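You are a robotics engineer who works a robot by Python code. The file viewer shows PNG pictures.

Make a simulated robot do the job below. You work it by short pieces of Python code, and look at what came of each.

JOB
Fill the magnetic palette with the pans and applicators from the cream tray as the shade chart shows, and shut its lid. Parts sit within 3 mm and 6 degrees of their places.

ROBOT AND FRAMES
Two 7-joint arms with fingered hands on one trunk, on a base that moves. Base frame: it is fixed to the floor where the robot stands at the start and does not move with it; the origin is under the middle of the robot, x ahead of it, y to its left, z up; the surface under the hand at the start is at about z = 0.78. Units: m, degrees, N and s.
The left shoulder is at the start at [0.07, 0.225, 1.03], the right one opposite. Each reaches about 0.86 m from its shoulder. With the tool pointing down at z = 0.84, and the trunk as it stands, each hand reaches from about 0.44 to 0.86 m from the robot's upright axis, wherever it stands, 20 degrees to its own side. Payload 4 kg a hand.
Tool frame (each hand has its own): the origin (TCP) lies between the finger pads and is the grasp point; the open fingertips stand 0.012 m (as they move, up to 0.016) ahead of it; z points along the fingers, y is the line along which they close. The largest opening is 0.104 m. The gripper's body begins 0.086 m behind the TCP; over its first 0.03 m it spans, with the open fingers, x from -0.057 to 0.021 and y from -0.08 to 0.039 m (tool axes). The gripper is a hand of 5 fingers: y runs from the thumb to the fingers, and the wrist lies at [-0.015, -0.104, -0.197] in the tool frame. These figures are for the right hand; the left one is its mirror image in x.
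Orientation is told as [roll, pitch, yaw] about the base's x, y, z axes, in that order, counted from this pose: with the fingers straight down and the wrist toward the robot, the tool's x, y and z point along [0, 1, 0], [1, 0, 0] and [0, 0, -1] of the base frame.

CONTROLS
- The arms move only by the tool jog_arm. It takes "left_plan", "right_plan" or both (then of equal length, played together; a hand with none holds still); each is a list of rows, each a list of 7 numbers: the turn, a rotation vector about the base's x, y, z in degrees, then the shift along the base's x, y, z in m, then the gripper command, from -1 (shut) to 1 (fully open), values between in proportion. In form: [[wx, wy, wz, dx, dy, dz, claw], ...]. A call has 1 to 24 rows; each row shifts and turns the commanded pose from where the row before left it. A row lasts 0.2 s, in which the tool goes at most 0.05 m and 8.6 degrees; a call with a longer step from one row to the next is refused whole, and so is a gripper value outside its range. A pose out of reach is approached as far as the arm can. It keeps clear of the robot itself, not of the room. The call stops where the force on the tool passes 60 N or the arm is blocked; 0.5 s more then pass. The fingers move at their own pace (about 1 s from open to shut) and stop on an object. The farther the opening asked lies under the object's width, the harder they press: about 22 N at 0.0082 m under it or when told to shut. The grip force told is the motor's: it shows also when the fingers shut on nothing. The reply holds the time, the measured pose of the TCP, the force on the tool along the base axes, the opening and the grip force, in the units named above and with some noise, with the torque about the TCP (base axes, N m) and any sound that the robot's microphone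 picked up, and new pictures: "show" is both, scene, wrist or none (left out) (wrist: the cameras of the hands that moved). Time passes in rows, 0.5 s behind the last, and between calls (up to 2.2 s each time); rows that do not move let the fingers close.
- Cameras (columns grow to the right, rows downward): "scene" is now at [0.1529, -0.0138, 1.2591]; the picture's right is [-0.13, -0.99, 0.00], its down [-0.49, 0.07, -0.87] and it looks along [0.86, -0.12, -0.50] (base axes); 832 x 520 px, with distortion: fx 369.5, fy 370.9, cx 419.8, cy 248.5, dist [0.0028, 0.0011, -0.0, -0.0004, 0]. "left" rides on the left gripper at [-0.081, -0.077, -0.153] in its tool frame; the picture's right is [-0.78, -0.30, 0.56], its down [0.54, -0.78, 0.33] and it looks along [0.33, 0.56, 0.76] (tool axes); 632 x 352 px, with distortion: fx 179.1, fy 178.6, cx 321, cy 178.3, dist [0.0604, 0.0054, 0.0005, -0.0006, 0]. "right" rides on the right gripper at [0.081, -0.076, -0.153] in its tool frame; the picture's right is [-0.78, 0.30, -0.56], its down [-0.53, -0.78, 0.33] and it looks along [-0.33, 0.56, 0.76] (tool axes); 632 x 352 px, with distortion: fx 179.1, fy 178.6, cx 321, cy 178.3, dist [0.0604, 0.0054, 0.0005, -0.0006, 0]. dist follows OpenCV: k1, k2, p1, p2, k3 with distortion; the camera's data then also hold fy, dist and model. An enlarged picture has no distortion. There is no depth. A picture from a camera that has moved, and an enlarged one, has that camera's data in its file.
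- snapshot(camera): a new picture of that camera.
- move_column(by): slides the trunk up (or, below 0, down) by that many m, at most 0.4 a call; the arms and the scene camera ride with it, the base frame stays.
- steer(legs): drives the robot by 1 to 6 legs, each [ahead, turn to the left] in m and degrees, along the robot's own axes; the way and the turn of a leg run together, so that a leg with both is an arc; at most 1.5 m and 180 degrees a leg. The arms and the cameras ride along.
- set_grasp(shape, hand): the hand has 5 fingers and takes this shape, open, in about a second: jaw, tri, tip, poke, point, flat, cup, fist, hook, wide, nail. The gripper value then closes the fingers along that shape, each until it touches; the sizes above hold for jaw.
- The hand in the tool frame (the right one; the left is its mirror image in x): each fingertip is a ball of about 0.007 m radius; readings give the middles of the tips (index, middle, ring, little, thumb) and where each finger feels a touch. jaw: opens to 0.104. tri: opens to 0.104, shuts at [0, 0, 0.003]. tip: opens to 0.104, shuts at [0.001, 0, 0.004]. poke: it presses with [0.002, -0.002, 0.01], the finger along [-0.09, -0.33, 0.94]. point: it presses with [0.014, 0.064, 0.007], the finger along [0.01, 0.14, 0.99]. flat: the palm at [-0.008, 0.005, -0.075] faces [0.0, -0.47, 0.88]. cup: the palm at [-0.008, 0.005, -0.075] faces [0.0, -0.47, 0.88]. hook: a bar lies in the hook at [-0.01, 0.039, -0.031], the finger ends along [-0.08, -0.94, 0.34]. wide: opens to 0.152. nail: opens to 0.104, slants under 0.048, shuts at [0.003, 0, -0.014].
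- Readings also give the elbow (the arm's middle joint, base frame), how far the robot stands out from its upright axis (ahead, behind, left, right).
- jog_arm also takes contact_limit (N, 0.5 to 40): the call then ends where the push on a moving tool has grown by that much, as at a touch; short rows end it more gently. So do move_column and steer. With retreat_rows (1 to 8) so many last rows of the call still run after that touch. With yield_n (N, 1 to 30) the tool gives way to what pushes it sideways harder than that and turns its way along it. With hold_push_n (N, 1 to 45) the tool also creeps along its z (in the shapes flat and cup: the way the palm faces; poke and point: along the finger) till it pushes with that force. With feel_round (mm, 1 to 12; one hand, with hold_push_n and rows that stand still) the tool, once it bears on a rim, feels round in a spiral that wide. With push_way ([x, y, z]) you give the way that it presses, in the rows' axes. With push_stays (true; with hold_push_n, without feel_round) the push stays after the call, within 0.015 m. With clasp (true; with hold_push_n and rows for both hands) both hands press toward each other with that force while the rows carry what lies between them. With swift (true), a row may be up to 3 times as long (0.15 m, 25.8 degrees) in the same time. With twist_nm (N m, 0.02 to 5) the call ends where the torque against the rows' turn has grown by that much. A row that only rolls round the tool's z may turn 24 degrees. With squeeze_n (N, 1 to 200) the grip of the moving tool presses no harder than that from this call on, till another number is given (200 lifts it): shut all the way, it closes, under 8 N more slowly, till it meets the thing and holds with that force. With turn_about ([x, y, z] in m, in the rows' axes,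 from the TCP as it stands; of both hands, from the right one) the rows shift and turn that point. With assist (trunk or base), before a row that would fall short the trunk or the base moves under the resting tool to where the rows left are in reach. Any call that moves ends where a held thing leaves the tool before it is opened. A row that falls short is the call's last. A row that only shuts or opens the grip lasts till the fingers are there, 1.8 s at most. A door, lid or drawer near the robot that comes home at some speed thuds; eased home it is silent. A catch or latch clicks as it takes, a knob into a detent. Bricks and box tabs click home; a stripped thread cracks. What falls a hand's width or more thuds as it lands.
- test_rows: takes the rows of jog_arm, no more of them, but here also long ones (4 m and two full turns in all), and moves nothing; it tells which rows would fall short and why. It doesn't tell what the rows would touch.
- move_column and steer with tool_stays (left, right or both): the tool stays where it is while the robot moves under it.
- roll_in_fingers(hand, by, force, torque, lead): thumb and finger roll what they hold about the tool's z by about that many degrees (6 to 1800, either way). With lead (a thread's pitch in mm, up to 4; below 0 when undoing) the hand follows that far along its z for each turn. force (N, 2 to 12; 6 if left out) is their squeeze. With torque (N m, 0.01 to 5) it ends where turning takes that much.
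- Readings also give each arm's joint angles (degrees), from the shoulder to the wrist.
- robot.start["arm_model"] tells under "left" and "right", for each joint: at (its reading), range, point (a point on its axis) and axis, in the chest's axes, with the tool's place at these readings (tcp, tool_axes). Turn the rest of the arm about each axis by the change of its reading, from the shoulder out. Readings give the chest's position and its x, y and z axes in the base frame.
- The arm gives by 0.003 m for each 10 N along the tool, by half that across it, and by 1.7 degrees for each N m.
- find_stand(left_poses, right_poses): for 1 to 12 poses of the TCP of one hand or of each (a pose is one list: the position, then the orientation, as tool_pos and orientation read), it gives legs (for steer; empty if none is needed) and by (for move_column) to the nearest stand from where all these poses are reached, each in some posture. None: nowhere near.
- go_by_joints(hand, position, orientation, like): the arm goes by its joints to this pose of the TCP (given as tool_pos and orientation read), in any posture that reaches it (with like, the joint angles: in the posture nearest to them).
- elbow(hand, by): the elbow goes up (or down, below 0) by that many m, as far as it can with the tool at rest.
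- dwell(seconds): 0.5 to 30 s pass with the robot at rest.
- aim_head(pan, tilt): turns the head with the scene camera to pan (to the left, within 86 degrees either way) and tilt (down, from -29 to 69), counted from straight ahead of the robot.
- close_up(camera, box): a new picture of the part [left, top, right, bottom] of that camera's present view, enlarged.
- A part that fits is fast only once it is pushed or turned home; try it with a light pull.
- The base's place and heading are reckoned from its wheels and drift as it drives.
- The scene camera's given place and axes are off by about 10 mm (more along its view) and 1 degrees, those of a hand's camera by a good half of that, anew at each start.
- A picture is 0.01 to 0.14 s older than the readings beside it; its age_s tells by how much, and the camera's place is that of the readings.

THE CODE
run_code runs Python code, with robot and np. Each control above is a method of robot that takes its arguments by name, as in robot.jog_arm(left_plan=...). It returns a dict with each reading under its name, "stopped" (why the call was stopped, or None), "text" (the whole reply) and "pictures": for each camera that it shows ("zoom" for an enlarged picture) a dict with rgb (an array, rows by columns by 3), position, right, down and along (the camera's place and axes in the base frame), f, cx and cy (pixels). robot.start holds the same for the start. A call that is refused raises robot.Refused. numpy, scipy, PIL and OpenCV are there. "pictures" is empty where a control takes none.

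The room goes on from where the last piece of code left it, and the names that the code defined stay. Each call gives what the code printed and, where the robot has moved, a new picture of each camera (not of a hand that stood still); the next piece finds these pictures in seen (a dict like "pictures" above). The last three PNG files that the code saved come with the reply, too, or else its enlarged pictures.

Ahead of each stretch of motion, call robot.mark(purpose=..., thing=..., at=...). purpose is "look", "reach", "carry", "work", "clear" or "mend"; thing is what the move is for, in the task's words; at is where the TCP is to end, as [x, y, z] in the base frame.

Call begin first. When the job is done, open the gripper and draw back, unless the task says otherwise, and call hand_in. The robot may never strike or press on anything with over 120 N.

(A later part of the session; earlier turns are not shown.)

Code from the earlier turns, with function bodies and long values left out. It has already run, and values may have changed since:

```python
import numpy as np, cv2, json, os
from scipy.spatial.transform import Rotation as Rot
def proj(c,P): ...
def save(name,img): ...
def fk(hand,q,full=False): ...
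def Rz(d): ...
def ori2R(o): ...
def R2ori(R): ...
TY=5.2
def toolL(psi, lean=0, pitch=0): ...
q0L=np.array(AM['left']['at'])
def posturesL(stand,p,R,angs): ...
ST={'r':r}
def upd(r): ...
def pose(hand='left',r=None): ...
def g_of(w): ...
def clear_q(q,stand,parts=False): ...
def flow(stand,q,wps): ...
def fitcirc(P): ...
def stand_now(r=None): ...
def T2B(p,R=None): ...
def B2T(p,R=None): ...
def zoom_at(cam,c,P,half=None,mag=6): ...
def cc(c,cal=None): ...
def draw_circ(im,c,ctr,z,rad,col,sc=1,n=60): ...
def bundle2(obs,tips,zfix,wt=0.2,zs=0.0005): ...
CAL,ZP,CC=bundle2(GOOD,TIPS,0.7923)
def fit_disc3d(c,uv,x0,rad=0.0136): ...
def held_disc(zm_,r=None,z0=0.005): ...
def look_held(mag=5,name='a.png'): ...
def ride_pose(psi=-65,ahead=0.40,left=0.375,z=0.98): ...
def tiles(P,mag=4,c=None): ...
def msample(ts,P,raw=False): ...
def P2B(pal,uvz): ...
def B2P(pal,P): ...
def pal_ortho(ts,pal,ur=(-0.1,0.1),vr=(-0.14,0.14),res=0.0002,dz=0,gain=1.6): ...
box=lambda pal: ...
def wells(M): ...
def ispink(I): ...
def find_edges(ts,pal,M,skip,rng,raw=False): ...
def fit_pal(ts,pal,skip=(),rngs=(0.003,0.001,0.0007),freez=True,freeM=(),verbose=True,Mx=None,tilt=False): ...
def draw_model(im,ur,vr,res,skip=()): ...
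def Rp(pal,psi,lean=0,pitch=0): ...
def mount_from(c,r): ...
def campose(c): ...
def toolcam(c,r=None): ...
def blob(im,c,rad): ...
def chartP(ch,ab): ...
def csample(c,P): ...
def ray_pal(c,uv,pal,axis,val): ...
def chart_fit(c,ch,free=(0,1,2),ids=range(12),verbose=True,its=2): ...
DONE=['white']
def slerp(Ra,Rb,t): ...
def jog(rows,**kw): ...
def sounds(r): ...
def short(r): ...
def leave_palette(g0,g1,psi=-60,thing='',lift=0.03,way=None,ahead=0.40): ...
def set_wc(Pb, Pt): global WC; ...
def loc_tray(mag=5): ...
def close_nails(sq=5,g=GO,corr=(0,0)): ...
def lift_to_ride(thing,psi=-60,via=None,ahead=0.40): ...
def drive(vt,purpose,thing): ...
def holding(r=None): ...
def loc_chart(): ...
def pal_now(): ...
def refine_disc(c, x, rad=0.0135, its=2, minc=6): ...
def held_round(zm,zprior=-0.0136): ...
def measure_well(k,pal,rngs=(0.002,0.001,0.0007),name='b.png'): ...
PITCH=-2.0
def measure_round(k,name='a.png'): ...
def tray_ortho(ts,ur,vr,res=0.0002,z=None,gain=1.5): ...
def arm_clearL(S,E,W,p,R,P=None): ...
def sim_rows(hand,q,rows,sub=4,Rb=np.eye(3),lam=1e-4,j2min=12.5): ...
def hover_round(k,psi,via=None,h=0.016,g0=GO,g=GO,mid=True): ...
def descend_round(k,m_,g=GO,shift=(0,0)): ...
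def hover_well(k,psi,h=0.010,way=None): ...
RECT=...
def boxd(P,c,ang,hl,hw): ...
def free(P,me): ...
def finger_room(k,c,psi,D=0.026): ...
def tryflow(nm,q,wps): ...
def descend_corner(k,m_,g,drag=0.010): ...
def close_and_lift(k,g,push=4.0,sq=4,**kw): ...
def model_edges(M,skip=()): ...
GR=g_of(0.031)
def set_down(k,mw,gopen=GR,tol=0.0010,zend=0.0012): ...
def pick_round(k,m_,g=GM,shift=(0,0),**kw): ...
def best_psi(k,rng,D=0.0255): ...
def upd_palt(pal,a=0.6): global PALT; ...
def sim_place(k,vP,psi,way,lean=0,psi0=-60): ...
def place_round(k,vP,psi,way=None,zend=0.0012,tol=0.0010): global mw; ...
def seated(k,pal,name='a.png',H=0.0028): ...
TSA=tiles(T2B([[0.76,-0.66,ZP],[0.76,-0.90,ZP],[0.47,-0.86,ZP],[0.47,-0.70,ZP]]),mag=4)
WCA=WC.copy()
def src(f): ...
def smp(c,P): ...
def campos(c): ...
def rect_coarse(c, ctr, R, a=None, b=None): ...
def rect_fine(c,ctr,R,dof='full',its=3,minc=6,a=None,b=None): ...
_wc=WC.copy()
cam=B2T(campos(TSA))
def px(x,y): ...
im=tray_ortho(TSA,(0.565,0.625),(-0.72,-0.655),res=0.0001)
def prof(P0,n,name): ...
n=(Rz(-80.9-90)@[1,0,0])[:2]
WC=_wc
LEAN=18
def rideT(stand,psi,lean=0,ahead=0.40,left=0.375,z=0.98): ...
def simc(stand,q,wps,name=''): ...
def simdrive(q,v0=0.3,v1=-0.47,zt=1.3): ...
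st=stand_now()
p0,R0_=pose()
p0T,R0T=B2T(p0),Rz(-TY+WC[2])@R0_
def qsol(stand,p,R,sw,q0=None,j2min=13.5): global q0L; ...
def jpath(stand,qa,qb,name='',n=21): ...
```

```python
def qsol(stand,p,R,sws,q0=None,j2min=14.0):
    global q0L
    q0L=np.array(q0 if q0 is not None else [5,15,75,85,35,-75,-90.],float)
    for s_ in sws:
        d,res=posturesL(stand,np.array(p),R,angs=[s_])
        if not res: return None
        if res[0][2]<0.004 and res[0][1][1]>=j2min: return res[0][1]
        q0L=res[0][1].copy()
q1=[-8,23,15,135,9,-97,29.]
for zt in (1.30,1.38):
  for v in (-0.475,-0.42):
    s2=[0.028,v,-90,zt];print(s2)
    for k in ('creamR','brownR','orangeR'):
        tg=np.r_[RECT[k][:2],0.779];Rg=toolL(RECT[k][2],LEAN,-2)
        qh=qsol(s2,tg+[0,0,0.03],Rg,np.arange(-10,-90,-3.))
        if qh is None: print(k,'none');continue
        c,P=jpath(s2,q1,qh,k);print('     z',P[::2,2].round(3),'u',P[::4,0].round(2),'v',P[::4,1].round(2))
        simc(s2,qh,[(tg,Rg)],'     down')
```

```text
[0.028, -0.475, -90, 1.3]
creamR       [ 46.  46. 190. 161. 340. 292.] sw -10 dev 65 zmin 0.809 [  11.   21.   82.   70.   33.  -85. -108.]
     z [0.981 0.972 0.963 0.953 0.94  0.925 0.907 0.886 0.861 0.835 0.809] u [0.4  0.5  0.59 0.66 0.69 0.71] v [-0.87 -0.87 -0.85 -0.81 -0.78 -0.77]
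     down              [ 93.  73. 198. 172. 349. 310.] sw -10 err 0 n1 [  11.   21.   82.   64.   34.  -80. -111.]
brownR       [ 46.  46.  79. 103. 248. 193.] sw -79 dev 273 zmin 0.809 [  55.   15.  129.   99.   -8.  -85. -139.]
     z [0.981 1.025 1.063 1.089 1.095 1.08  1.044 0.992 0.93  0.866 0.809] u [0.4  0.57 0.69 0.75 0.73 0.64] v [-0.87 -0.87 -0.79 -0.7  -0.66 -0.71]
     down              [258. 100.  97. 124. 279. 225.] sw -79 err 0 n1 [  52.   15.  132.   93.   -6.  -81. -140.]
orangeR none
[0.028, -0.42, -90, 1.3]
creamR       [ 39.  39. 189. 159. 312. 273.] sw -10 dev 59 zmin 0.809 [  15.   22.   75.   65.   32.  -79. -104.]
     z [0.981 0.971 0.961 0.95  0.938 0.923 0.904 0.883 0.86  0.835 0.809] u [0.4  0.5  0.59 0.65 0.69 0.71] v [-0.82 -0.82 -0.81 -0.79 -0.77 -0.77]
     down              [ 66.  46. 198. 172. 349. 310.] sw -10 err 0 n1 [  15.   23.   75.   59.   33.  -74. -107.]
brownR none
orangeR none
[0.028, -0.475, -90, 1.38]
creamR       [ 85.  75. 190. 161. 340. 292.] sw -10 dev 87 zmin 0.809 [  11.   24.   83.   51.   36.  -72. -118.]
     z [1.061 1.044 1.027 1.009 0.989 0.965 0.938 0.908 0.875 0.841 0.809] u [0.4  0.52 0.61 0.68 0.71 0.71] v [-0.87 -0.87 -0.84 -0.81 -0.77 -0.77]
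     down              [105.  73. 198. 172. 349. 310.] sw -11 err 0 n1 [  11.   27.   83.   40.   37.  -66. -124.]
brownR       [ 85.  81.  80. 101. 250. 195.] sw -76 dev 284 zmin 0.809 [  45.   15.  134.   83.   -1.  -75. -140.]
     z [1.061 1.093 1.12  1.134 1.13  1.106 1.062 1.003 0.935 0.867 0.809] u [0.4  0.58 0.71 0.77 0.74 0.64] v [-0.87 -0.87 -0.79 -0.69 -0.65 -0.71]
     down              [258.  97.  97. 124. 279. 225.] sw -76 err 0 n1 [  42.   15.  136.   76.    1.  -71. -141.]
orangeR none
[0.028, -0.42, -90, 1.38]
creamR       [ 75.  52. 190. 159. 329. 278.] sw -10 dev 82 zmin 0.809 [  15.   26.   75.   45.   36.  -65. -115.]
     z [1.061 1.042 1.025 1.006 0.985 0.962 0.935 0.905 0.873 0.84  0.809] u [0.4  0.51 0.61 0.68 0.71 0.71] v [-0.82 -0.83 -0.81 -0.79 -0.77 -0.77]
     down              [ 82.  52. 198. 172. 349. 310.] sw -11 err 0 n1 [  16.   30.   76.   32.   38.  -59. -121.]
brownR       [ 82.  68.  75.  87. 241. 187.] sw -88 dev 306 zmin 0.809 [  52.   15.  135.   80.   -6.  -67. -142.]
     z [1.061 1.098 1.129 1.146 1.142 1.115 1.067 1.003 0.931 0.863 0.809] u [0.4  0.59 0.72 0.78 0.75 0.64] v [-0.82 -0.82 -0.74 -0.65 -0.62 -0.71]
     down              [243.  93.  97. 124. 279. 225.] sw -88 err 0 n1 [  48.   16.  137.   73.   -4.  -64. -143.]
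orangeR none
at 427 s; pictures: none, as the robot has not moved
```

```python
def best_post(stand,p,R,sws=np.arange(-40,70,5.),j2min=13.5):
    global q0L
    q0L=np.array([5,20,60,75,20,-75,0.]);q0L[6]=np.degrees(np.arctan2(R[1,1],R[0,1]))
    d,res=posturesL(stand,np.array(p),R,angs=sws)
    ok=[(c,an,q) for an,q,e,c,E in res if e<0.004 and q[1]>=j2min]
    if not ok: return None
    return max(ok,key=lambda x:min(x[0],0.07)-0.0002*abs(x[1]-20)),d,(min(x[1] for x in ok),max(x[1] for x in ok if x[0]>0.02) if any(x[0]>0.02 for x in ok) else None)
for k,psi,vs in (('brownR',-80.9,(-0.475,)),('brownR',99.1,(-0.475,-0.44)),('orangeR',-120,(-0.475,-0.4,-0.33,-0.26,-0.2)),('orangeR',60,(-0.475,-0.42,-0.36))):
    for u in (0.028,-0.03):
      for zt in (1.30,1.42):
        for v in vs:
            o=best_post([u,v,-90,zt],[*RECT[k][:2],0.779],toolL(psi,LEAN,-2))
            print(k,psi,u,v,zt,o and ('clear %.0f sw %d'%(o[0][0]*1e3,o[0][1]),o[0][2].round(),'d %.3f'%o[1],o[2]))
```

```text
brownR -80.9 0.028 -0.475 1.3 ('clear -19 sw 45', array([-28.,  14.,  49.,  93.,  46., -44., -51.]), 'd 0.469', (np.float64(45.0), None))
brownR -80.9 0.028 -0.475 1.42 ('clear 14 sw 40', array([-18.,  14.,  47.,  65.,  60., -30., -78.]), 'd 0.561', (np.float64(40.0), None))
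brownR -80.9 -0.03 -0.475 1.3 ('clear 18 sw 25', array([-14.,  15.,  64.,  82.,  46., -55., -70.]), 'd 0.511', (np.float64(25.0), None))
brownR -80.9 -0.03 -0.475 1.42 ('clear 71 sw -25', array([  13.,   16.,  100.,   50.,   30.,  -53., -115.]), 'd 0.596', (np.float64(-40.0), np.float64(50.0)))
brownR 99.1 0.028 -0.475 1.3 ('clear 103 sw 20', array([  18.,   38.,   36.,   36.,    1., -114.,  129.]), 'd 0.621', (np.float64(-40.0), np.float64(65.0)))
brownR 99.1 0.028 -0.44 1.3 None
brownR 99.1 0.028 -0.475 1.42 None
brownR 99.1 0.028 -0.44 1.42 None
brownR 99.1 -0.03 -0.475 1.3 None
brownR 99.1 -0.03 -0.44 1.3 None
brownR 99.1 -0.03 -0.475 1.42 None
brownR 99.1 -0.03 -0.44 1.42 None
orangeR -120 0.028 -0.475 1.3 ('clear 18 sw 55', array([-37.,  14.,  33., 106.,  62., -49., -78.]), 'd 0.418', (np.float64(55.0), None))
orangeR -120 0.028 -0.4 1.3 ('clear 7 sw 40', array([-24.,  16.,  30., 101.,  53., -53., -72.]), 'd 0.439', (np.float64(40.0), None))
orangeR -120 0.028 -0.33 1.3 ('clear 8 sw 25', array([-11.,  14.,  29.,  93.,  46., -58., -72.]), 'd 0.470', (np.float64(25.0), None))
orangeR -120 0.028 -0.26 1.3 ('clear 8 sw 15', array([  2.,  14.,  27.,  83.,  40., -58., -73.]), 'd 0.508', (np.float64(15.0), None))
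orangeR -120 0.028 -0.2 1.3 ('clear 8 sw 10', array([ 13.,  15.,  24.,  71.,  37., -56., -73.]), 'd 0.546', (np.float64(10.0), None))
orangeR -120 0.028 -0.475 1.42 ('clear 43 sw 55', array([ -28.,   14.,   26.,   79.,   74.,  -37., -101.]), 'd 0.518', (np.float64(55.0), np.float64(65.0)))
orangeR -120 0.028 -0.4 1.42 ('clear 35 sw 40', array([-17.,  15.,  24.,  74.,  65., -39., -94.]), 'd 0.536', (np.float64(40.0), np.float64(60.0)))
orangeR -120 0.028 -0.33 1.42 ('clear 35 sw 25', array([ -4.,  14.,  25.,  65.,  57., -41., -93.]), 'd 0.561', (np.float64(25.0), np.float64(45.0)))
orangeR -120 0.028 -0.26 1.42 ('clear 35 sw 15', array([  9.,  15.,  24.,  52.,  53., -40., -94.]), 'd 0.593', (np.float64(15.0), np.float64(40.0)))
orangeR -120 0.028 -0.2 1.42 ('clear 45 sw -5', array([  25.,   14.,   35.,   32.,   45.,  -38., -105.]), 'd 0.626', (np.float64(-5.0), np.float64(65.0)))
orangeR -120 -0.03 -0.475 1.3 ('clear 34 sw 50', array([-31.,  16.,  41.,  97.,  67., -56., -87.]), 'd 0.453', (np.float64(50.0), np.float64(65.0)))
orangeR -120 -0.03 -0.4 1.3 ('clear 33 sw 30', array([-16.,  14.,  42.,  92.,  55., -63., -85.]), 'd 0.473', (np.float64(30.0), np.float64(40.0)))
orangeR -120 -0.03 -0.33 1.3 ('clear 29 sw 20', array([ -4.,  15.,  38.,  84.,  49., -63., -83.]), 'd 0.501', (np.float64(20.0), np.float64(25.0)))
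orangeR -120 -0.03 -0.26 1.3 ('clear 34 sw 5', array([ 10.,  14.,  40.,  73.,  39., -64., -86.]), 'd 0.537', (np.float64(5.0), np.float64(15.0)))
orangeR -120 -0.03 -0.2 1.3 ('clear 37 sw -5', array([ 22.,  14.,  40.,  61.,  32., -61., -89.]), 'd 0.573', (np.float64(-5.0), np.float64(15.0)))
orangeR -120 -0.03 -0.475 1.42 ('clear 61 sw 45', array([ -20.,   14.,   38.,   70.,   74.,  -48., -110.]), 'd 0.547', (np.float64(45.0), np.float64(65.0)))
orangeR -120 -0.03 -0.4 1.42 ('clear 56 sw 30', array([  -9.,   15.,   37.,   64.,   65.,  -49., -106.]), 'd 0.564', (np.float64(30.0), np.float64(65.0)))
orangeR -120 -0.03 -0.33 1.42 ('clear 58 sw 10', array([   5.,   14.,   43.,   54.,   53.,  -51., -108.]), 'd 0.588', (np.float64(10.0), np.float64(65.0)))
orangeR -120 -0.03 -0.26 1.42 ('clear 64 sw -15', array([  22.,   14.,   55.,   38.,   38.,  -49., -116.]), 'd 0.619', (np.float64(-15.0), np.float64(65.0)))
orangeR -120 -0.03 -0.2 1.42 None
orangeR 60 0.028 -0.475 1.3 None
orangeR 60 0.028 -0.42 1.3 ('clear 44 sw 65', array([  17.,   44.,  -29.,   71.,   46., -115.,  149.]), 'd 0.545', (np.float64(65.0), np.float64(65.0)))
orangeR 60 0.028 -0.36 1.3 ('clear 65 sw 55', array([  28.,   35.,  -29.,   54.,   37., -115.,  141.]), 'd 0.588', (np.float64(55.0), np.float64(65.0)))
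orangeR 60 0.028 -0.475 1.42 ('clear 169 sw 20', array([  10.,   16.,   14.,   52.,   -7., -103.,  123.]), 'd 0.593', (np.float64(15.0), np.float64(65.0)))
orangeR 60 0.028 -0.42 1.42 ('clear 181 sw 20', array([ 23.,  18.,   7.,  33.,  -4., -97., 126.]), 'd 0.625', (np.float64(5.0), np.float64(65.0)))
orangeR 60 0.028 -0.36 1.42 None
orangeR 60 -0.03 -0.475 1.3 ('clear 71 sw 65', array([   3.,   46.,  -12.,   74.,   39., -115.,  140.]), 'd 0.534', (np.float64(65.0), np.float64(65.0)))
orangeR 60 -0.03 -0.42 1.3 ('clear 83 sw 60', array([  17.,   42.,  -19.,   62.,   36., -115.,  137.]), 'd 0.569', (np.float64(60.0), np.float64(65.0)))
orangeR 60 -0.03 -0.36 1.3 ('clear 143 sw 20', array([  30.,   24.,    8.,   43.,   -6., -114.,  118.]), 'd 0.611', (np.float64(-10.0), np.float64(65.0)))
orangeR 60 -0.03 -0.475 1.42 ('clear 213 sw 20', array([ 16.,  20.,  19.,  40., -11., -96., 118.]), 'd 0.616', (np.float64(0.0), np.float64(65.0)))
orangeR 60 -0.03 -0.42 1.42 None
orangeR 60 -0.03 -0.36 1.42 None
at 427 s; pictures: none, as the robot has not moved
```

```python
_wc=WC.copy();WC=WCA.copy()
c0=T2B([0.625-0.0341,-0.655-0.0277,ZP]);A=np.radians(np.arange(0,360,3));rr=np.arange(-0.0012,0.00101,0.00002);D=np.c_[np.cos(A),np.sin(A),0*A]
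for it in range(3):
    P=c0+D[:,None,:]*(0.0137+rr)[None,:,None];I=msample(TSA,P).mean(-1);ins=I[:,(rr>-0.0011)&(rr<-0.0006)].mean(1);out=I[:,(rr>0.00055)&(rr<0.0009)].mean(1);pts=[]
    for i in range(len(A)):
        if out[i]-ins[i]<8: continue
        s_=(I[i]-ins[i])/(out[i]-ins[i])-0.5;j=np.where((s_[:-1]<0)&(s_[1:]>=0)&(np.abs(rr[:-1])<0.0006))[0]
        if len(j)==1: pts.append(P[i,j[0]])
    fc=fitcirc(np.array(pts));c0[:2]=fc[0][:2];print(len(pts),fc[1])
WC=_wc
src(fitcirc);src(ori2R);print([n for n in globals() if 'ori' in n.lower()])
```

```text
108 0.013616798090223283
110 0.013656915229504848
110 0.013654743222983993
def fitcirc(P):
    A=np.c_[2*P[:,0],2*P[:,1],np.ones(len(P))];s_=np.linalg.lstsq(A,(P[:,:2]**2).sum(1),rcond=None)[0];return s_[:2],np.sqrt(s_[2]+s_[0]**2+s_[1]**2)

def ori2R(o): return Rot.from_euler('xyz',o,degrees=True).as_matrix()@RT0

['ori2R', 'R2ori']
at 427 s; pictures: none, as the robot has not moved
```

```python
RA,RB=0.0235,0.0165;LEAN=15;GW=g_of(0.050);PB=np.array([-0.0012,-0.0007,-0.0142])
yawof=lambda R:np.degrees(np.arctan2(R[1,0],R[0,0]))
wrap=lambda a,m=180:(a+m/2)%m-m/2
def loc_rects(keys=None,mag=6,name='a.png'):
    c=robot.snapshot(camera='left')['pictures']['left'];found={};ims=[]
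    for k in keys or [k for k in RECT if k not in DONE]:
        P,R=T2B([*RECT[k][:2],ZP],Rz(RECT[k][2]));uv=proj(cc(c),P)[0]
        if not(10<uv[0]<622 and 10<uv[1]<342): continue
        z=cc(zoom_at('left',cc(c),P,mag=mag));o=rect_coarse(z,P,R);ims.append(z['rgb'])
        print('  ',k,uv.round(),o and (B2T(o[0])[:2].round(4),round(wrap(yawof(o[1])-yawof(R)),1),o[2]))
        if o and o[2]>=40: found[k]=o
    if ims and name: save(name,cv2.convertScaleAbs(np.vstack(ims),alpha=1.6))
    return found
leave_palette(GR,GW,thing='black round pan in its well',psi=-60,way=[([0.69,-0.06,0.835],0.0),([0.63,0.028,0.89],0.25),([0.505,0.04,0.96],0.75)],lift=0.018)
print(ST['r']['left_fingertips'],clear_q(ST['r']['left_joint angles'],stand_now())[:2])
drive(-0.47,'reach','cream rectangular pan in the cream tray')
fo=loc_rects()
```

```text
rows 16 clear [187.  73.  70.  46.  27.  82.] swivel end 28 q end [ -8.  24.  15. 134.  10. -97.  30.]
  t 430.5 stop: None p [0.4289, -0.0407, 0.9785] [0.0, -0.1, -51.9] F [-0.9, 0.7, -0.4] w 0.05 q [-7.2, 21.8, 15.6, 134.4, 8.9, -97.2, 27.4] 
[[-0.0006, 0.0316, -0.0125], [0.0078, -0.0034, -0.0471], [0.0251, -0.0069, -0.0552], [0.037, -0.0069, -0.0619], [0.0004, -0.033, -0.0128]] (np.float64(0.051515106215833016), np.float64(25.492128312270584))
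drive from [  0.031   0.299 -90.46 ] leg 0.769 0.5 clear 44
  t 434.5 None stand [  0.029  -0.466 -89.76    1.299] w 0.05 
   pinkR [264. 201.] (array([ 0.7352, -0.912 ]), np.float64(-38.6), 29)
   creamR [256. 256.] (array([ 0.689 , -0.7761]), np.float64(-84.5), 18)
   brownR [268. 289.] (array([ 0.6361, -0.7083]), np.float64(-0.1), 90)
   orangeR [332. 289.] (array([ 0.4715, -0.7472]), np.float64(0.6), 89)
at 436 s; pictures: scene, right, left, a.png
```

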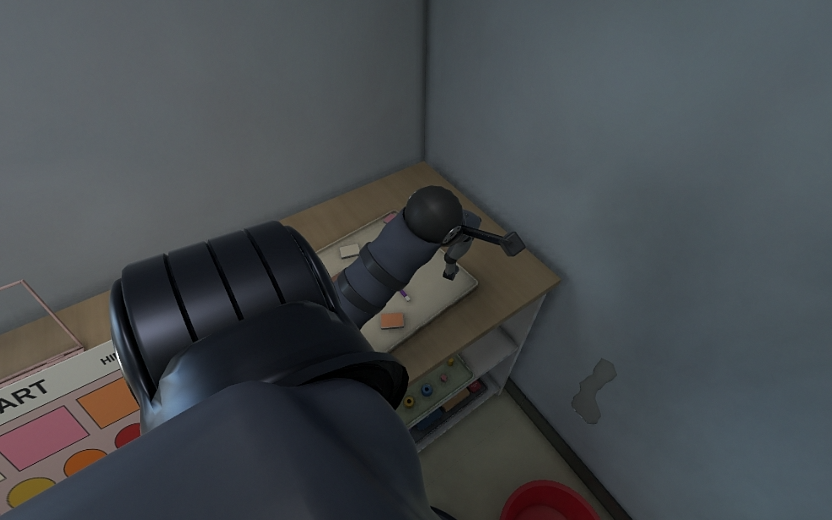

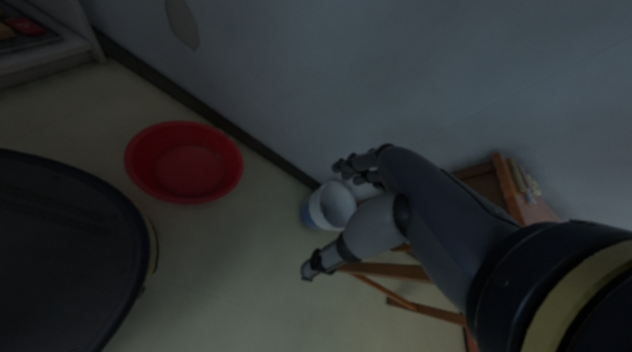

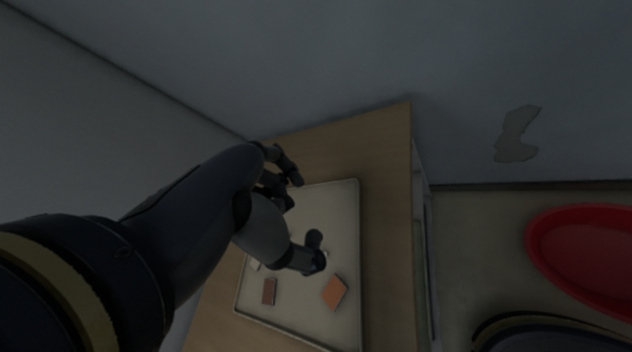

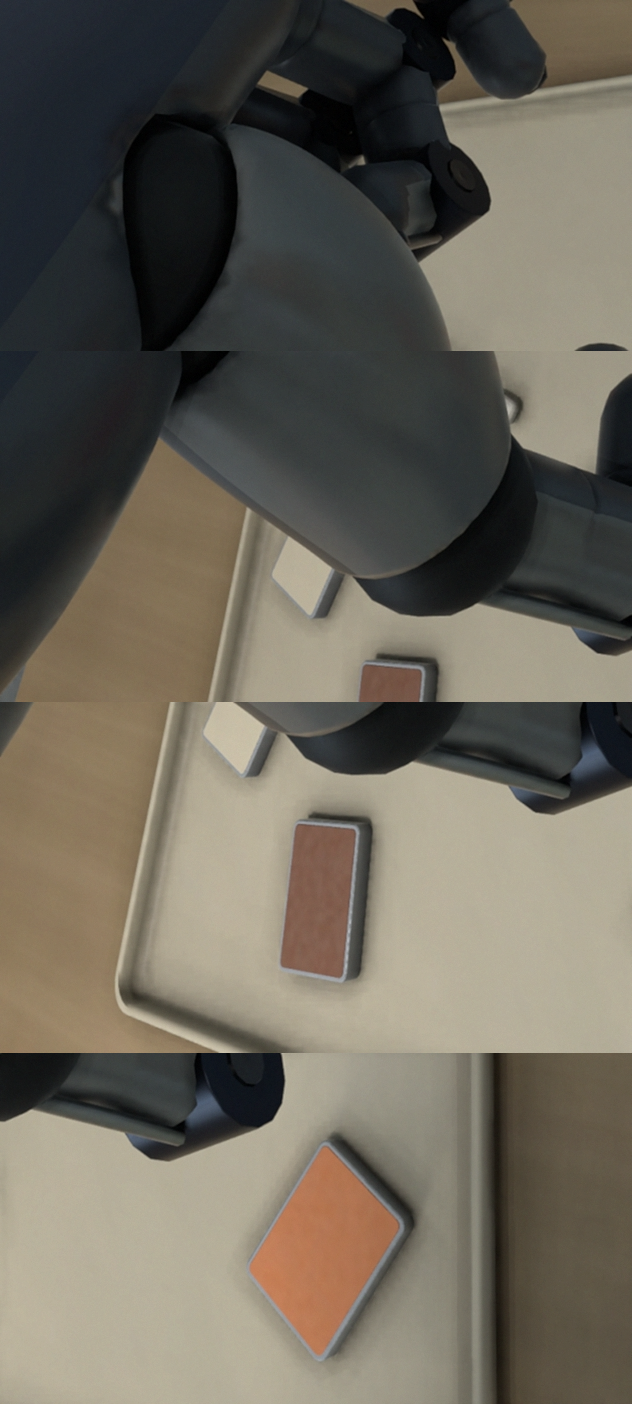

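```python
set_wc([fo[k][0] for k in fo],[RECT[k][:2] for k in fo]);RECT['orangeR'][2]=-119.6
def rect_target(c,yaw,lean=None,off=0.0015):
    # TCP pose with the ball line over the pan's long axis; z for nails on the floor
    Rg=toolL(yaw,LEAN if lean is None else lean,PITCH);side=Rz(yaw)@np.array([0,-1.,0])
    return np.array([c[0],c[1],0.785+0.0080])+side*off-Rg@PB,Rg
def measure_rect(k,name='a.png',guess=None,mag=4):
    c=robot.snapshot(camera='left')['pictures']['left'];P,R=guess or T2B([*RECT[k][:2],ZP],Rz(RECT[k][2]));zm=zoom_at('left',cc(c),P,mag=mag)
    save(name,cv2.resize(cv2.convertScaleAbs(zm['rgb'],alpha=1.5),None,fx=1.5,fy=1.5));z=cc(zm)
    o=rect_coarse(z,P,R)
    if o is None or o[2]<30: print('  pan not found',o and o[2]);return None
    e=rect_fine(z,o[0],o[1],'flat')
    if e is None: print('  no fine fit');return None
    e2=rect_fine(z,e['c'],e['R'],'size',its=2);pt,Rt=campose(zm);yaw=yawof(e['R'])
    tg,Rg=rect_target(e['c'],yaw);d=tg-pt;dyaw=wrap(yaw-yawof(Rt@toolL(0,LEAN,PITCH).T))
    print('  pan',B2T(e['c'])[:2].round(4),'yaw %.1f'%(yaw-TY+WC[2]),e['sides'],'mad %.3f'%e['mad'],'size',np.round([e2['a']*1e3,e2['b']*1e3],2),'| to go (pan axes) mm',(e['R'].T@d*1e3).round(1),'dyaw %.1f'%dyaw)
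    return dict(d=d,dyaw=dyaw,c=e['c'],R=e['R'])
def joint_go(tg,Rg,q,purpose,thing,at=None,minc=0.025):
    c,P=jpath(stand_now(),ST['r']['left_joint angles'],q,'joint path');assert c>minc
    robot.mark(purpose=purpose,thing=thing,at=list(map(float,tg if at is None else at)))
    r=upd(robot.go_by_joints(hand='left',position=list(map(float,tg)),orientation=list(map(float,R2ori(Rg))),like=list(map(float,q))));short(r);print('   clear now',clear_q(r['left_joint angles'],stand_now())[:2]);return r
k='creamR';P,R=T2B([*RECT[k][:2],ZP],Rz(RECT[k][2]));tg,Rg=rect_target(P,yawof(R));th=tg+[0,0,0.04]
qh=qsol(stand_now(),B2T(th),Rz(-TY+WC[2])@Rg,[-5.]);print(qh,th,R2ori(Rg))
r=joint_go(th,Rg,qh,'reach','cream rectangular pan in the cream tray',at=tg);print(r['text'][:300])
m_=measure_rect(k)
```

```text
stand [  0.0344  -0.466  -90.1373] change [ 0.0049 -0.0003 -0.3769] res mm [0.6 0.6]
[   9.4996   22.78     76.9576   69.978    36.1379  -85.3673 -101.3382] [ 0.826  -0.6536  0.8196] [ 15.0087  -1.9318 -99.4805]
joint path   [ 44.  44. 200. 164. 343. 294.] sw -5 dev 48 zmin 0.820 [   9.   23.   77.   70.   36.  -85. -101.]
  t 439.5 stop: None p [0.8255, -0.6531, 0.8191] [15.0, -2.0, -99.7] F [-0.2, 0.1, 0.1] w 0.05 q [8.4, 23.4, 75.8, 69.5, 37.8, -84.7, -100.6] 
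   clear now (np.float64(0.05596553776196967), np.float64(-3.0566711830613897))
time: 439.5
left_tool_pos: [0.8255, -0.6531, 0.8191]
left_orientation: [15.0, -2.0, -99.7]
left_wrist_force: [-0.2, 0.1, 0.1]
left_torque: [0.01, -0.02, -0.03]
left_width: 0.05
left_finger_force: 0.0
left_shape: nail
left_fingertips: [[-0.0006, 0.0316, -0.0125], [0.0078, -0.0034, -0.0471], [0.0251, 
  pan [ 0.7042 -0.7711] yaw -108.0 [24, 14, 32, 32] mad 0.073 size [23.4  16.42] | to go (pan axes) mm [  1.1   0.2 -39.1] dyaw -0.3
at 440 s; pictures: scene, left, a.png
```

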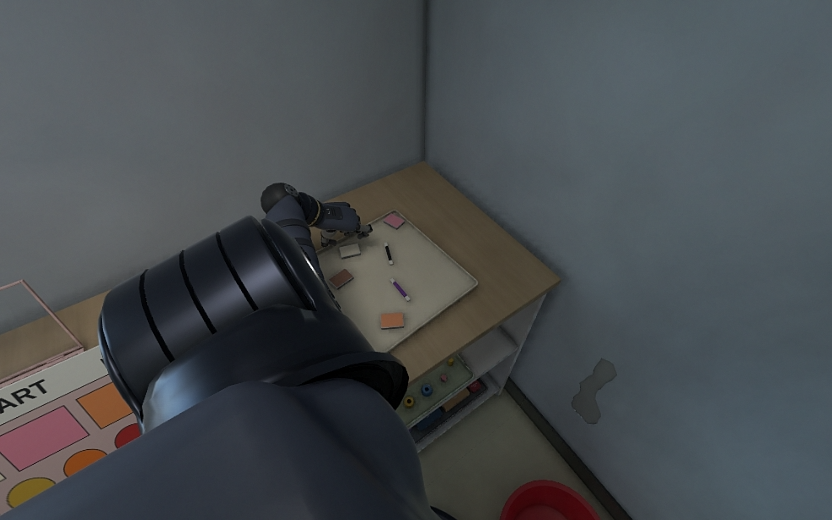

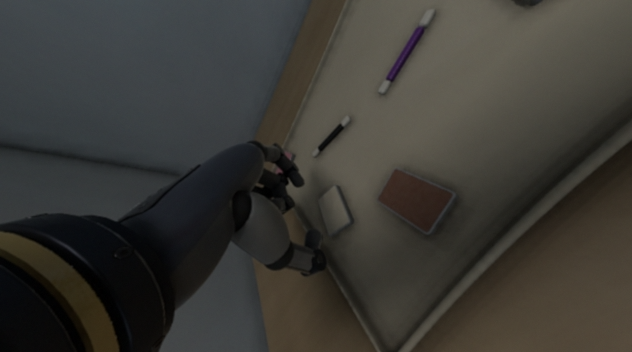

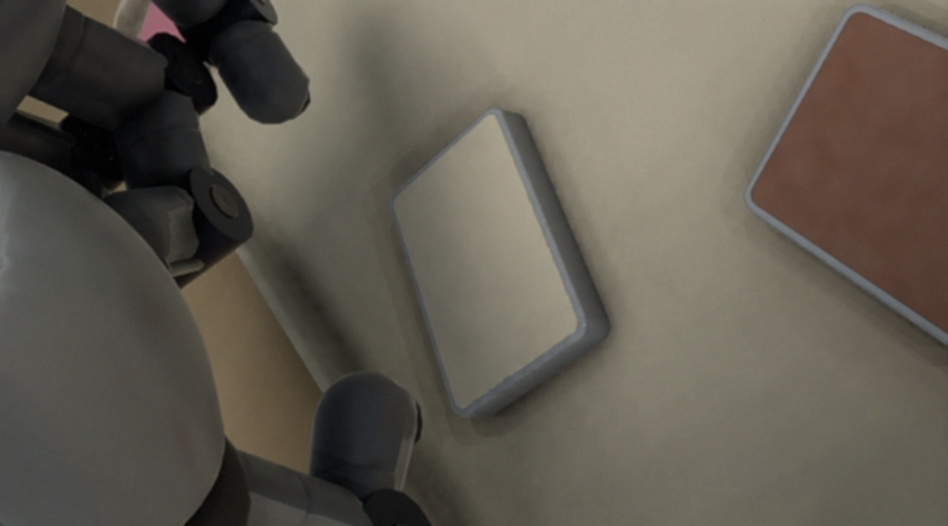

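```python
def descend_rect(k,m_,g=None,up=0.0015):
    g=GW if g is None else g;d=m_['d'];dz=d[2]+up;a=m_['dyaw']
    fr=[(0.7,0.3),(0.3,0.3),(0,0.22),(0,0.12),(0,0.06)]
    r=jog([[0,0,a*f,d[0]*f,d[1]*f,dz*h,g] for f,h in fr],contact_limit=3);short(r);print('  touch',r.get('left_touch'),'tips',r['left_fingertips'][0],r['left_fingertips'][4])
    return measure_rect(k,guess=(m_['c'],m_['R']))
m2=descend_rect(k,m_)
```

```text
t 444.6 stop: None p [0.8259, -0.6546, 0.7809] [14.9, -2.0, -99.6] F [0.4, 0.5, 0.0] w 0.05 q [8.3, 23.9, 75.6, 61.9, 38.7, -79.0, -104.9] 
  touch None tips [-0.0006, 0.0316, -0.0125] [0.0004, -0.033, -0.0128]
  pan [ 0.7046 -0.7712] yaw -108.0 [6, 10, 26, 30] mad 0.094 size [23.38 16.47] | to go (pan axes) mm [ 0.3 -0.2 -1.5] dyaw -0.3
at 445 s; pictures: scene, left, a.png
```

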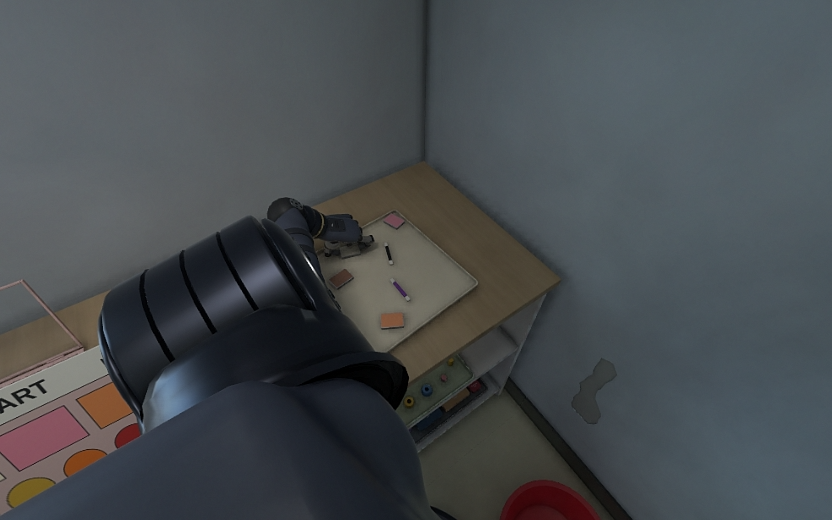

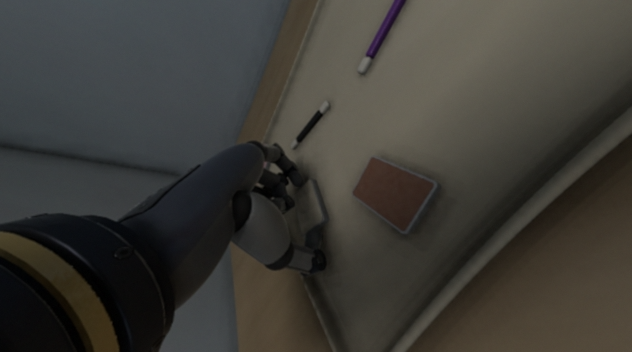

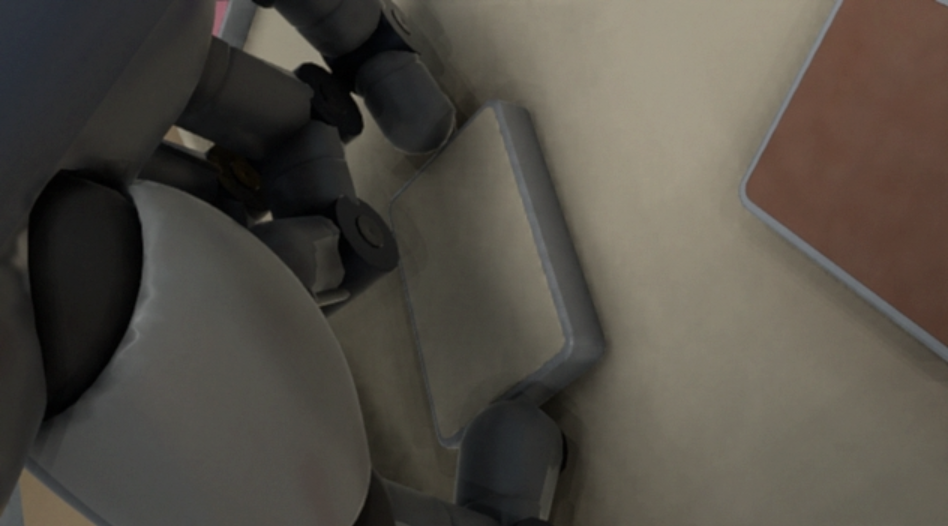

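```python
def held_rect(name='b.png',x0=None,n=2,lean=None):
    c=robot.snapshot(camera='left')['pictures']['left'];p,R=pose();zs=[zoom_at('left',cc(c),p+R@np.array([-0.001,0,-0.013]),mag=4.5) for i in range(n)]
    zm=dict(zs[0]);zm['rgb']=np.mean([z['rgb'] for z in zs],0);t=toolcam(zm);Rl=toolL(0,LEAN if lean is None else lean,PITCH)
    c0,R0_=x0 or (PB+Rl.T@np.array([0,0.0015,-0.001]),Rl.T.copy())
    e=rect_fine(t,c0,R0_,'flat',its=2,minc=4) if x0 else None
    if e is None or min(e['sides'])<5:
        o=rect_coarse(t,c0,R0_);e=rect_fine(t,*(o[:2] if o and o[2]>25 else (c0,R0_)),'flat',its=2,minc=4)
    if e is not None: e=rect_fine(t,e['c'],e['R'],'full',its=3,minc=4)
    im=cv2.resize(cv2.convertScaleAbs(zm['rgb'],alpha=1.7),None,fx=1.5,fy=1.5)
    if e is not None:
        for u in proj(t,e['pts']): cv2.circle(im,(int(u[0]*1.5+.75),int(u[1]*1.5+.75)),1,(255,0,0),-1)
    if name: save(name,im)
    if e is None: print('  held rect not found');return None
    print('  held rect: top centre rel. ball line (level axes) mm',(Rl@(e['c']-PB)*1e3).round(2),'turn',np.degrees(Rot.from_matrix(Rl@e['R']).as_rotvec()).round(1),e['sides'],'mad %.3f'%e['mad'])
    return e['c'],e['R']
g1=g_of(0.0465)
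r=jog([[0,0,0,0,0,0,g1]]*3+[[0,0,0,0,0,0,-1]]*2,squeeze_n=4,hold_push_n=4);short(r);print('  tips',r['left_fingertips'][0],r['left_fingertips'][4],'touch',r.get('left_touch'))
H=held_rect()
```

```text
t 448.8 stop: None p [0.8269, -0.6545, 0.7803] [15.0, -2.0, -99.5] F [-0.2, 1.6, 2.6] w 0.0442 q [8.3, 24.2, 75.5, 61.0, 38.8, -78.4, -105.2] 
  tips [-0.0008, 0.03, -0.0146] [-0.001, -0.031, -0.0147] touch [[-0.0009, 0.0252, -0.0124], None, None, None, [-0.0025, -0.0254, -0.0119]]
  held rect: top centre rel. ball line (level axes) mm [ 0.76  0.92 -1.25] turn [-0.2  0.9  0.5] [19, 7, 32, 30] mad 0.065
at 449 s; pictures: scene, left, b.png
```

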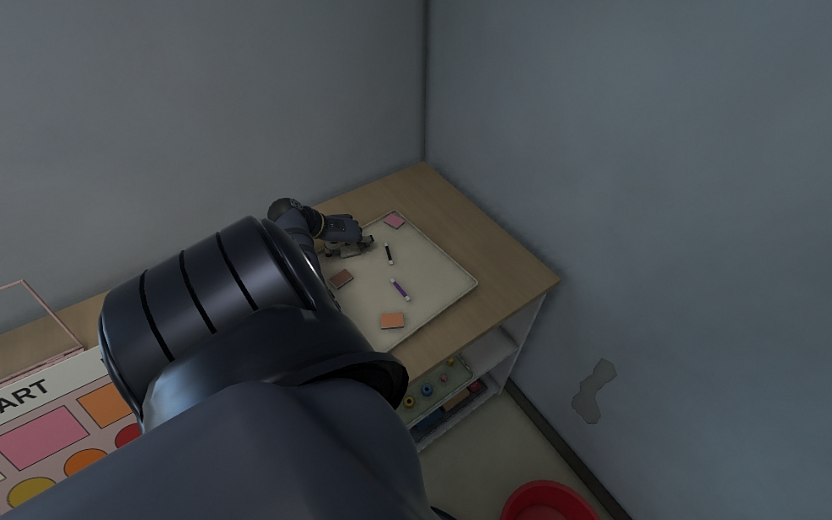

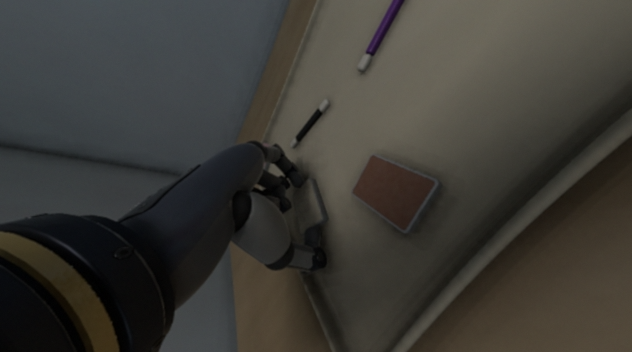

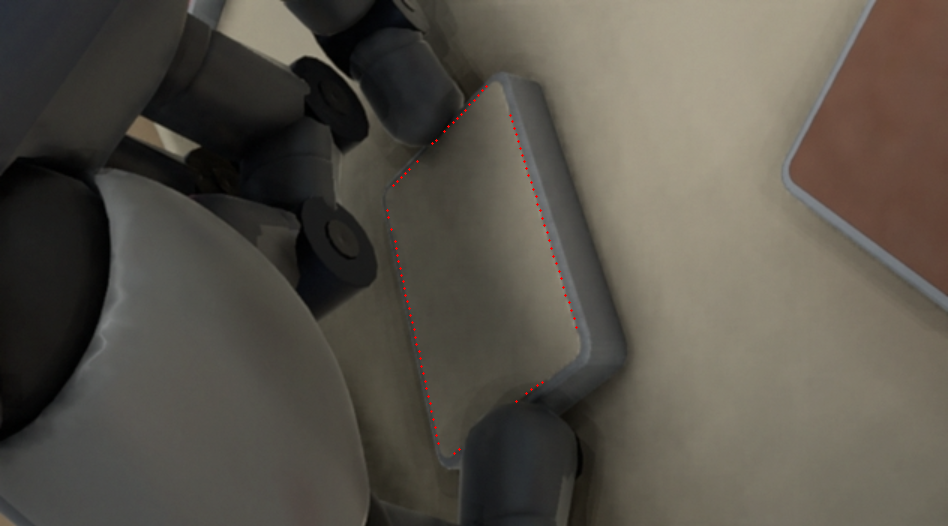

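```python
def rideB(psi=-60,lean=0,ahead=0.40,z=0.98):
    x,y,h=ST['r']['robot x, y, heading'];return np.array([x,y,0])+Rz(h)@np.array([ahead,0.375,z]),Rz(h)@toolL(psi+90,lean,PITCH if lean else 0)
def toT(p,R): return B2T(p),Rz(-TY+WC[2])@R
def ride_q(pr,Rr): return qsol(stand_now(),*toT(pr,Rr),np.arange(10,50,2.),q0=[-5,14,18,135,5,-98,19.],j2min=15)
def lift_joint(thing,psi=-60,lean=None,rows=None,z=0.98,ahead=0.40):
    pr,Rr=rideB(psi,LEAN if lean is None else lean,z=z,ahead=ahead);q=ride_q(pr,Rr)
    robot.mark(purpose='carry',thing=thing,at=pr.tolist())
    r=jog(rows or [[0,0,0,0,0,0.007,-1],[0,0,0,0,0,0.009,-1],[0,0,0,0,0,0.014,-1]]);short(r);print('  touch',r.get('left_touch'))
    if not holding(): print('LOST');return False
    r=joint_go(pr,Rr,q,'carry',thing);print('  touch',r.get('left_touch'));return holding()
print(lift_joint('cream rectangular pan to its well'));H=held_rect(x0=H)
```

```text
t 450.7 stop: stopped in row 3 (left hand): the held thing left the tool; the commanded pose is now the measured one p [0.8269, -0.6552, 0.7952] [14.9, -2.0, -99.6] F [0.4, 0.1, 0.2] w 0.0303 q [7.9, 23.9, 74.9, 64.4, 39.0, -80.5, -102.8] 
  touch None
LOST
False
  held rect: top centre rel. ball line (level axes) mm [-16.97  -9.69  -3.96] turn [-0.5 -1.2  0.1] [8, 1, 4, 23] mad 0.055
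at 451 s; pictures: scene, left, b.png
```

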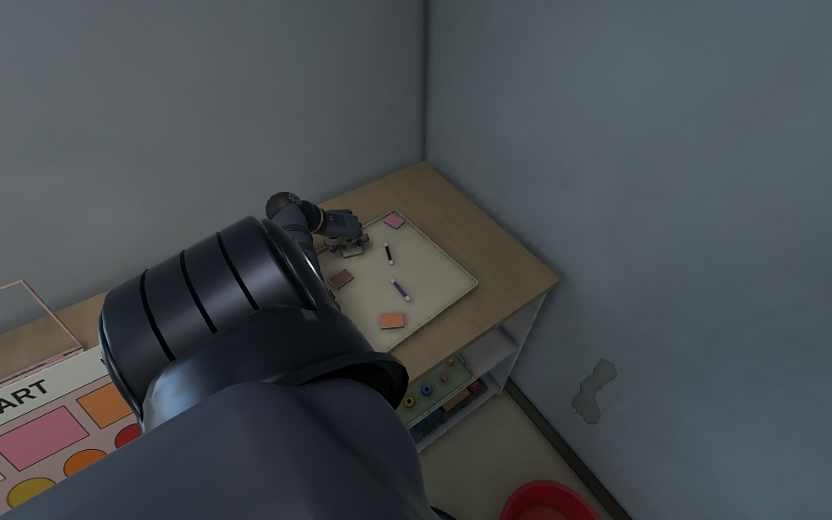

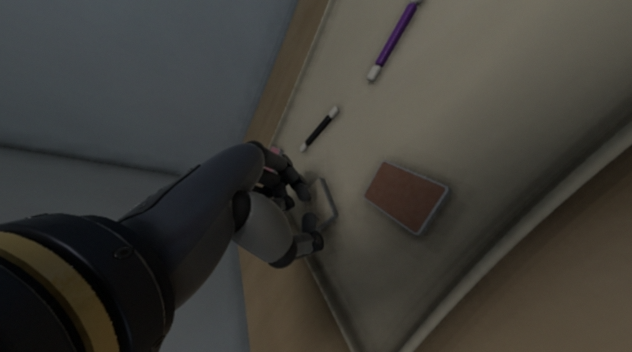

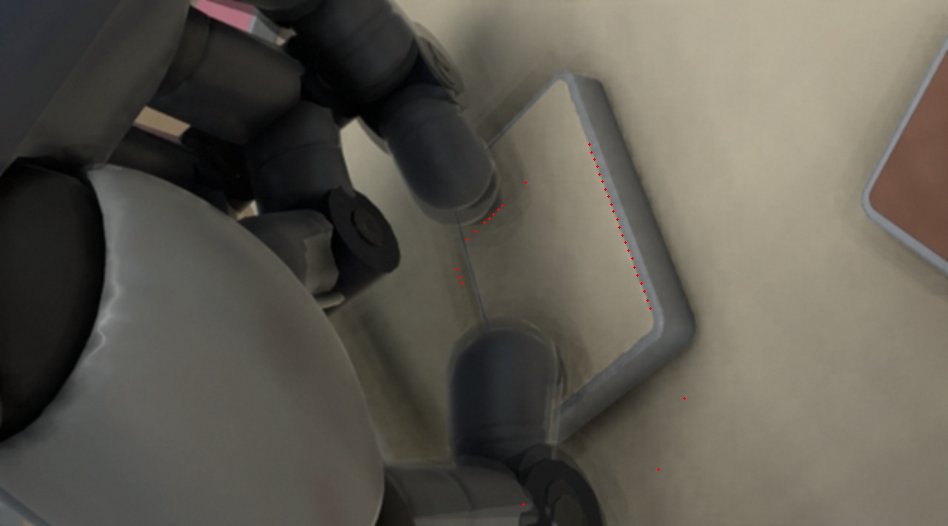

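```python
PITCH=-0.4;GW=g_of(0.0505);PB=np.array([-0.0009,-0.0005,-0.0146])
print(robot.snapshot(camera='left')['text'][:420])
m_=measure_rect('creamR',guess=(m2['c'],m2['R']))
```

```text
taken
  pan [ 0.7037 -0.7775] yaw -106.5 [13, 12, 2, 32] mad 0.060 size [23.56 16.61] | to go (pan axes) mm [  4.8  -0.5 -16.3] dyaw 1.6
at 454 s; pictures: a.png
```

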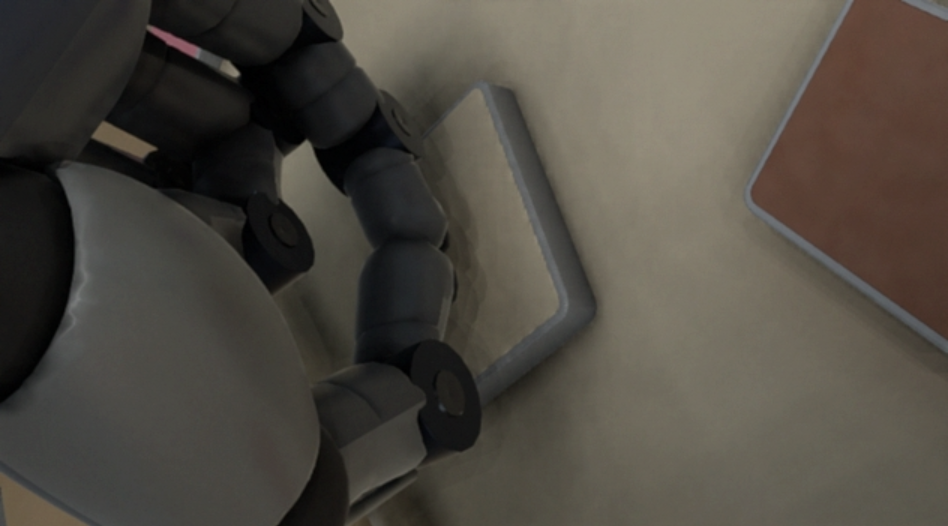

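```python
G47=g_of(0.047)
def rv_to(Rg,R=None): return np.degrees(Rot.from_matrix(Rg@(pose()[1] if R is None else R).T).as_rotvec())
def descend_rect(k,m_,first=(),deeper=0.0003):
    d=m_['d'];Rg=rect_target(m_['c'],yawof(m_['R']))[1];w=rv_to(Rg);dz=d[2]-deeper
    rows=[[*(w*.7),d[0]*.7,d[1]*.7,(dz+0.0095)*0.5,GW],[*(w*.3),d[0]*.3,d[1]*.3,(dz+0.0095)*0.5,GW],[0,0,0,0,0,-0.004,GW],[0,0,0,0,0,-0.003,GW],[0,0,0,0,0,-0.0015,G47],[0,0,0,0,0,-0.001,G47]]
    r=jog(list(first)+rows,contact_limit=3.5);short(r);print('  touch',r.get('left_touch'),'tips',r['left_fingertips'][0],r['left_fingertips'][4])
    return measure_rect(k,guess=(m_['c'],m_['R']))
robot.mark(purpose='mend',thing='cream rectangular pan, gripped anew after it slipped',at=(pose()[0]+m_['d']).tolist())
m2=descend_rect(k,m_,first=[[0,0,0,0,0,0,GW]])
```

```text
t 457.2 stop: stopped in row 7 (left hand): the force on the tool changed by as much as was asked; the commanded pose now lies on the row's line, as far along as the tool got p [0.8255, -0.6592, 0.7804] [15.1, -0.3, -98.0] F [0.3, -0.4, 0.9] w 0.0465 q [8.4, 23.0, 73.7, 63.4, 37.0, -77.0, -101.8] 
  touch [[-0.0022, 0.0266, -0.0093], None, None, None, [-0.0005, -0.025, -0.0125]] tips [-0.0009, 0.0308, -0.0125] [-0.0014, -0.0306, -0.0141]
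  pan [ 0.703  -0.7802] yaw -106.4 [19, 2, 0, 30] mad 0.136 size [23.74 16.74] | to go (pan axes) mm [ 2.6  0.1 -2.3] dyaw 0.1
at 458 s; pictures: scene, left, a.png
```

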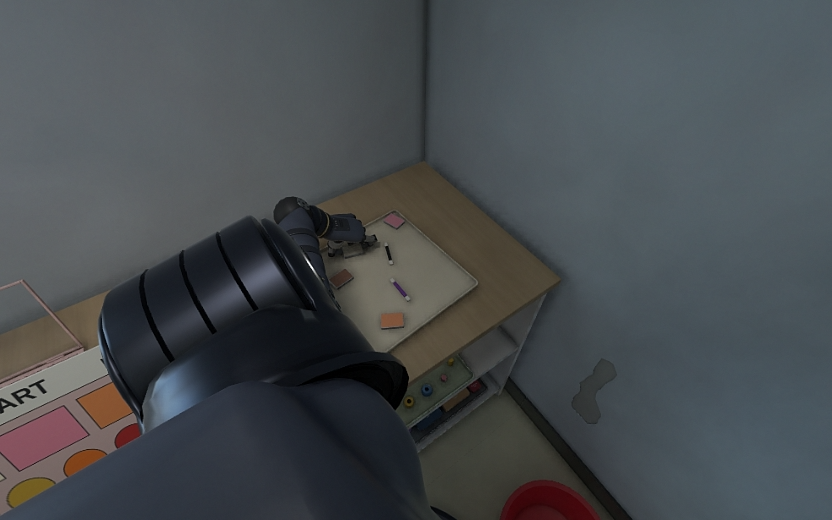

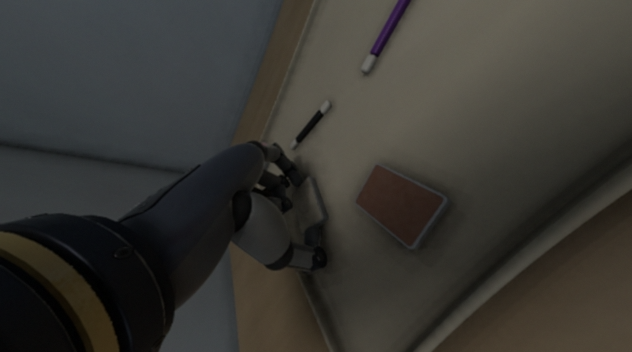

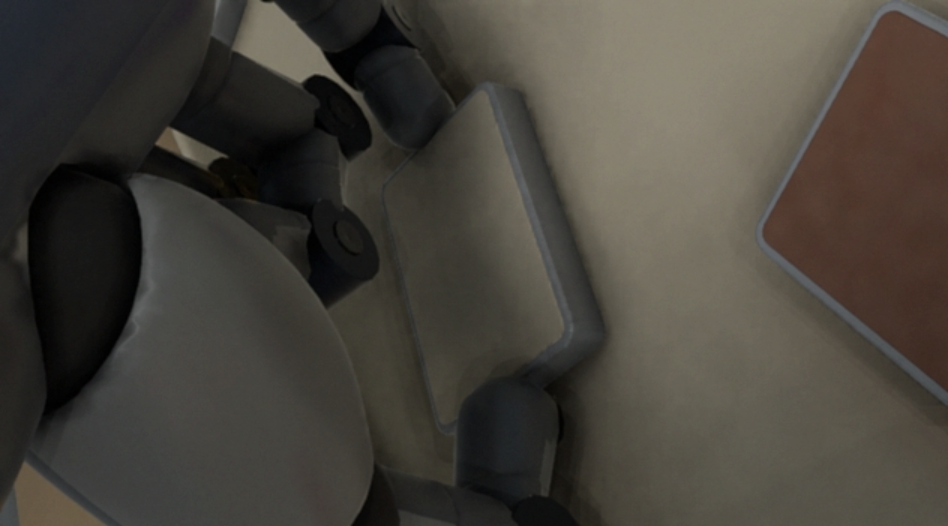

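```python
r=jog([[0,0,0,0,0,0,G47]]*3,squeeze_n=4,hold_push_n=4);short(r);print('  tips',r['left_fingertips'][0],r['left_fingertips'][4],'touch',r.get('left_touch'))
H=held_rect()
```

```text
t 461.0 stop: None p [0.8276, -0.6594, 0.7781] [15.2, -0.4, -97.8] F [-1.0, 0.1, 3.3] w 0.047 q [8.5, 23.3, 73.7, 62.4, 37.2, -76.5, -102.3] 
  tips [-0.001, 0.0306, -0.0146] [-0.0008, -0.0304, -0.0147] touch [[-0.003, 0.0284, -0.0084], None, None, None, [-0.0011, -0.0238, -0.0145]]
  held rect: top centre rel. ball line (level axes) mm [ 0.89 -0.38 -0.16] turn [-0.6  0.8  0.2] [18, 8, 25, 33] mad 0.079
at 462 s; pictures: scene, b.png
```

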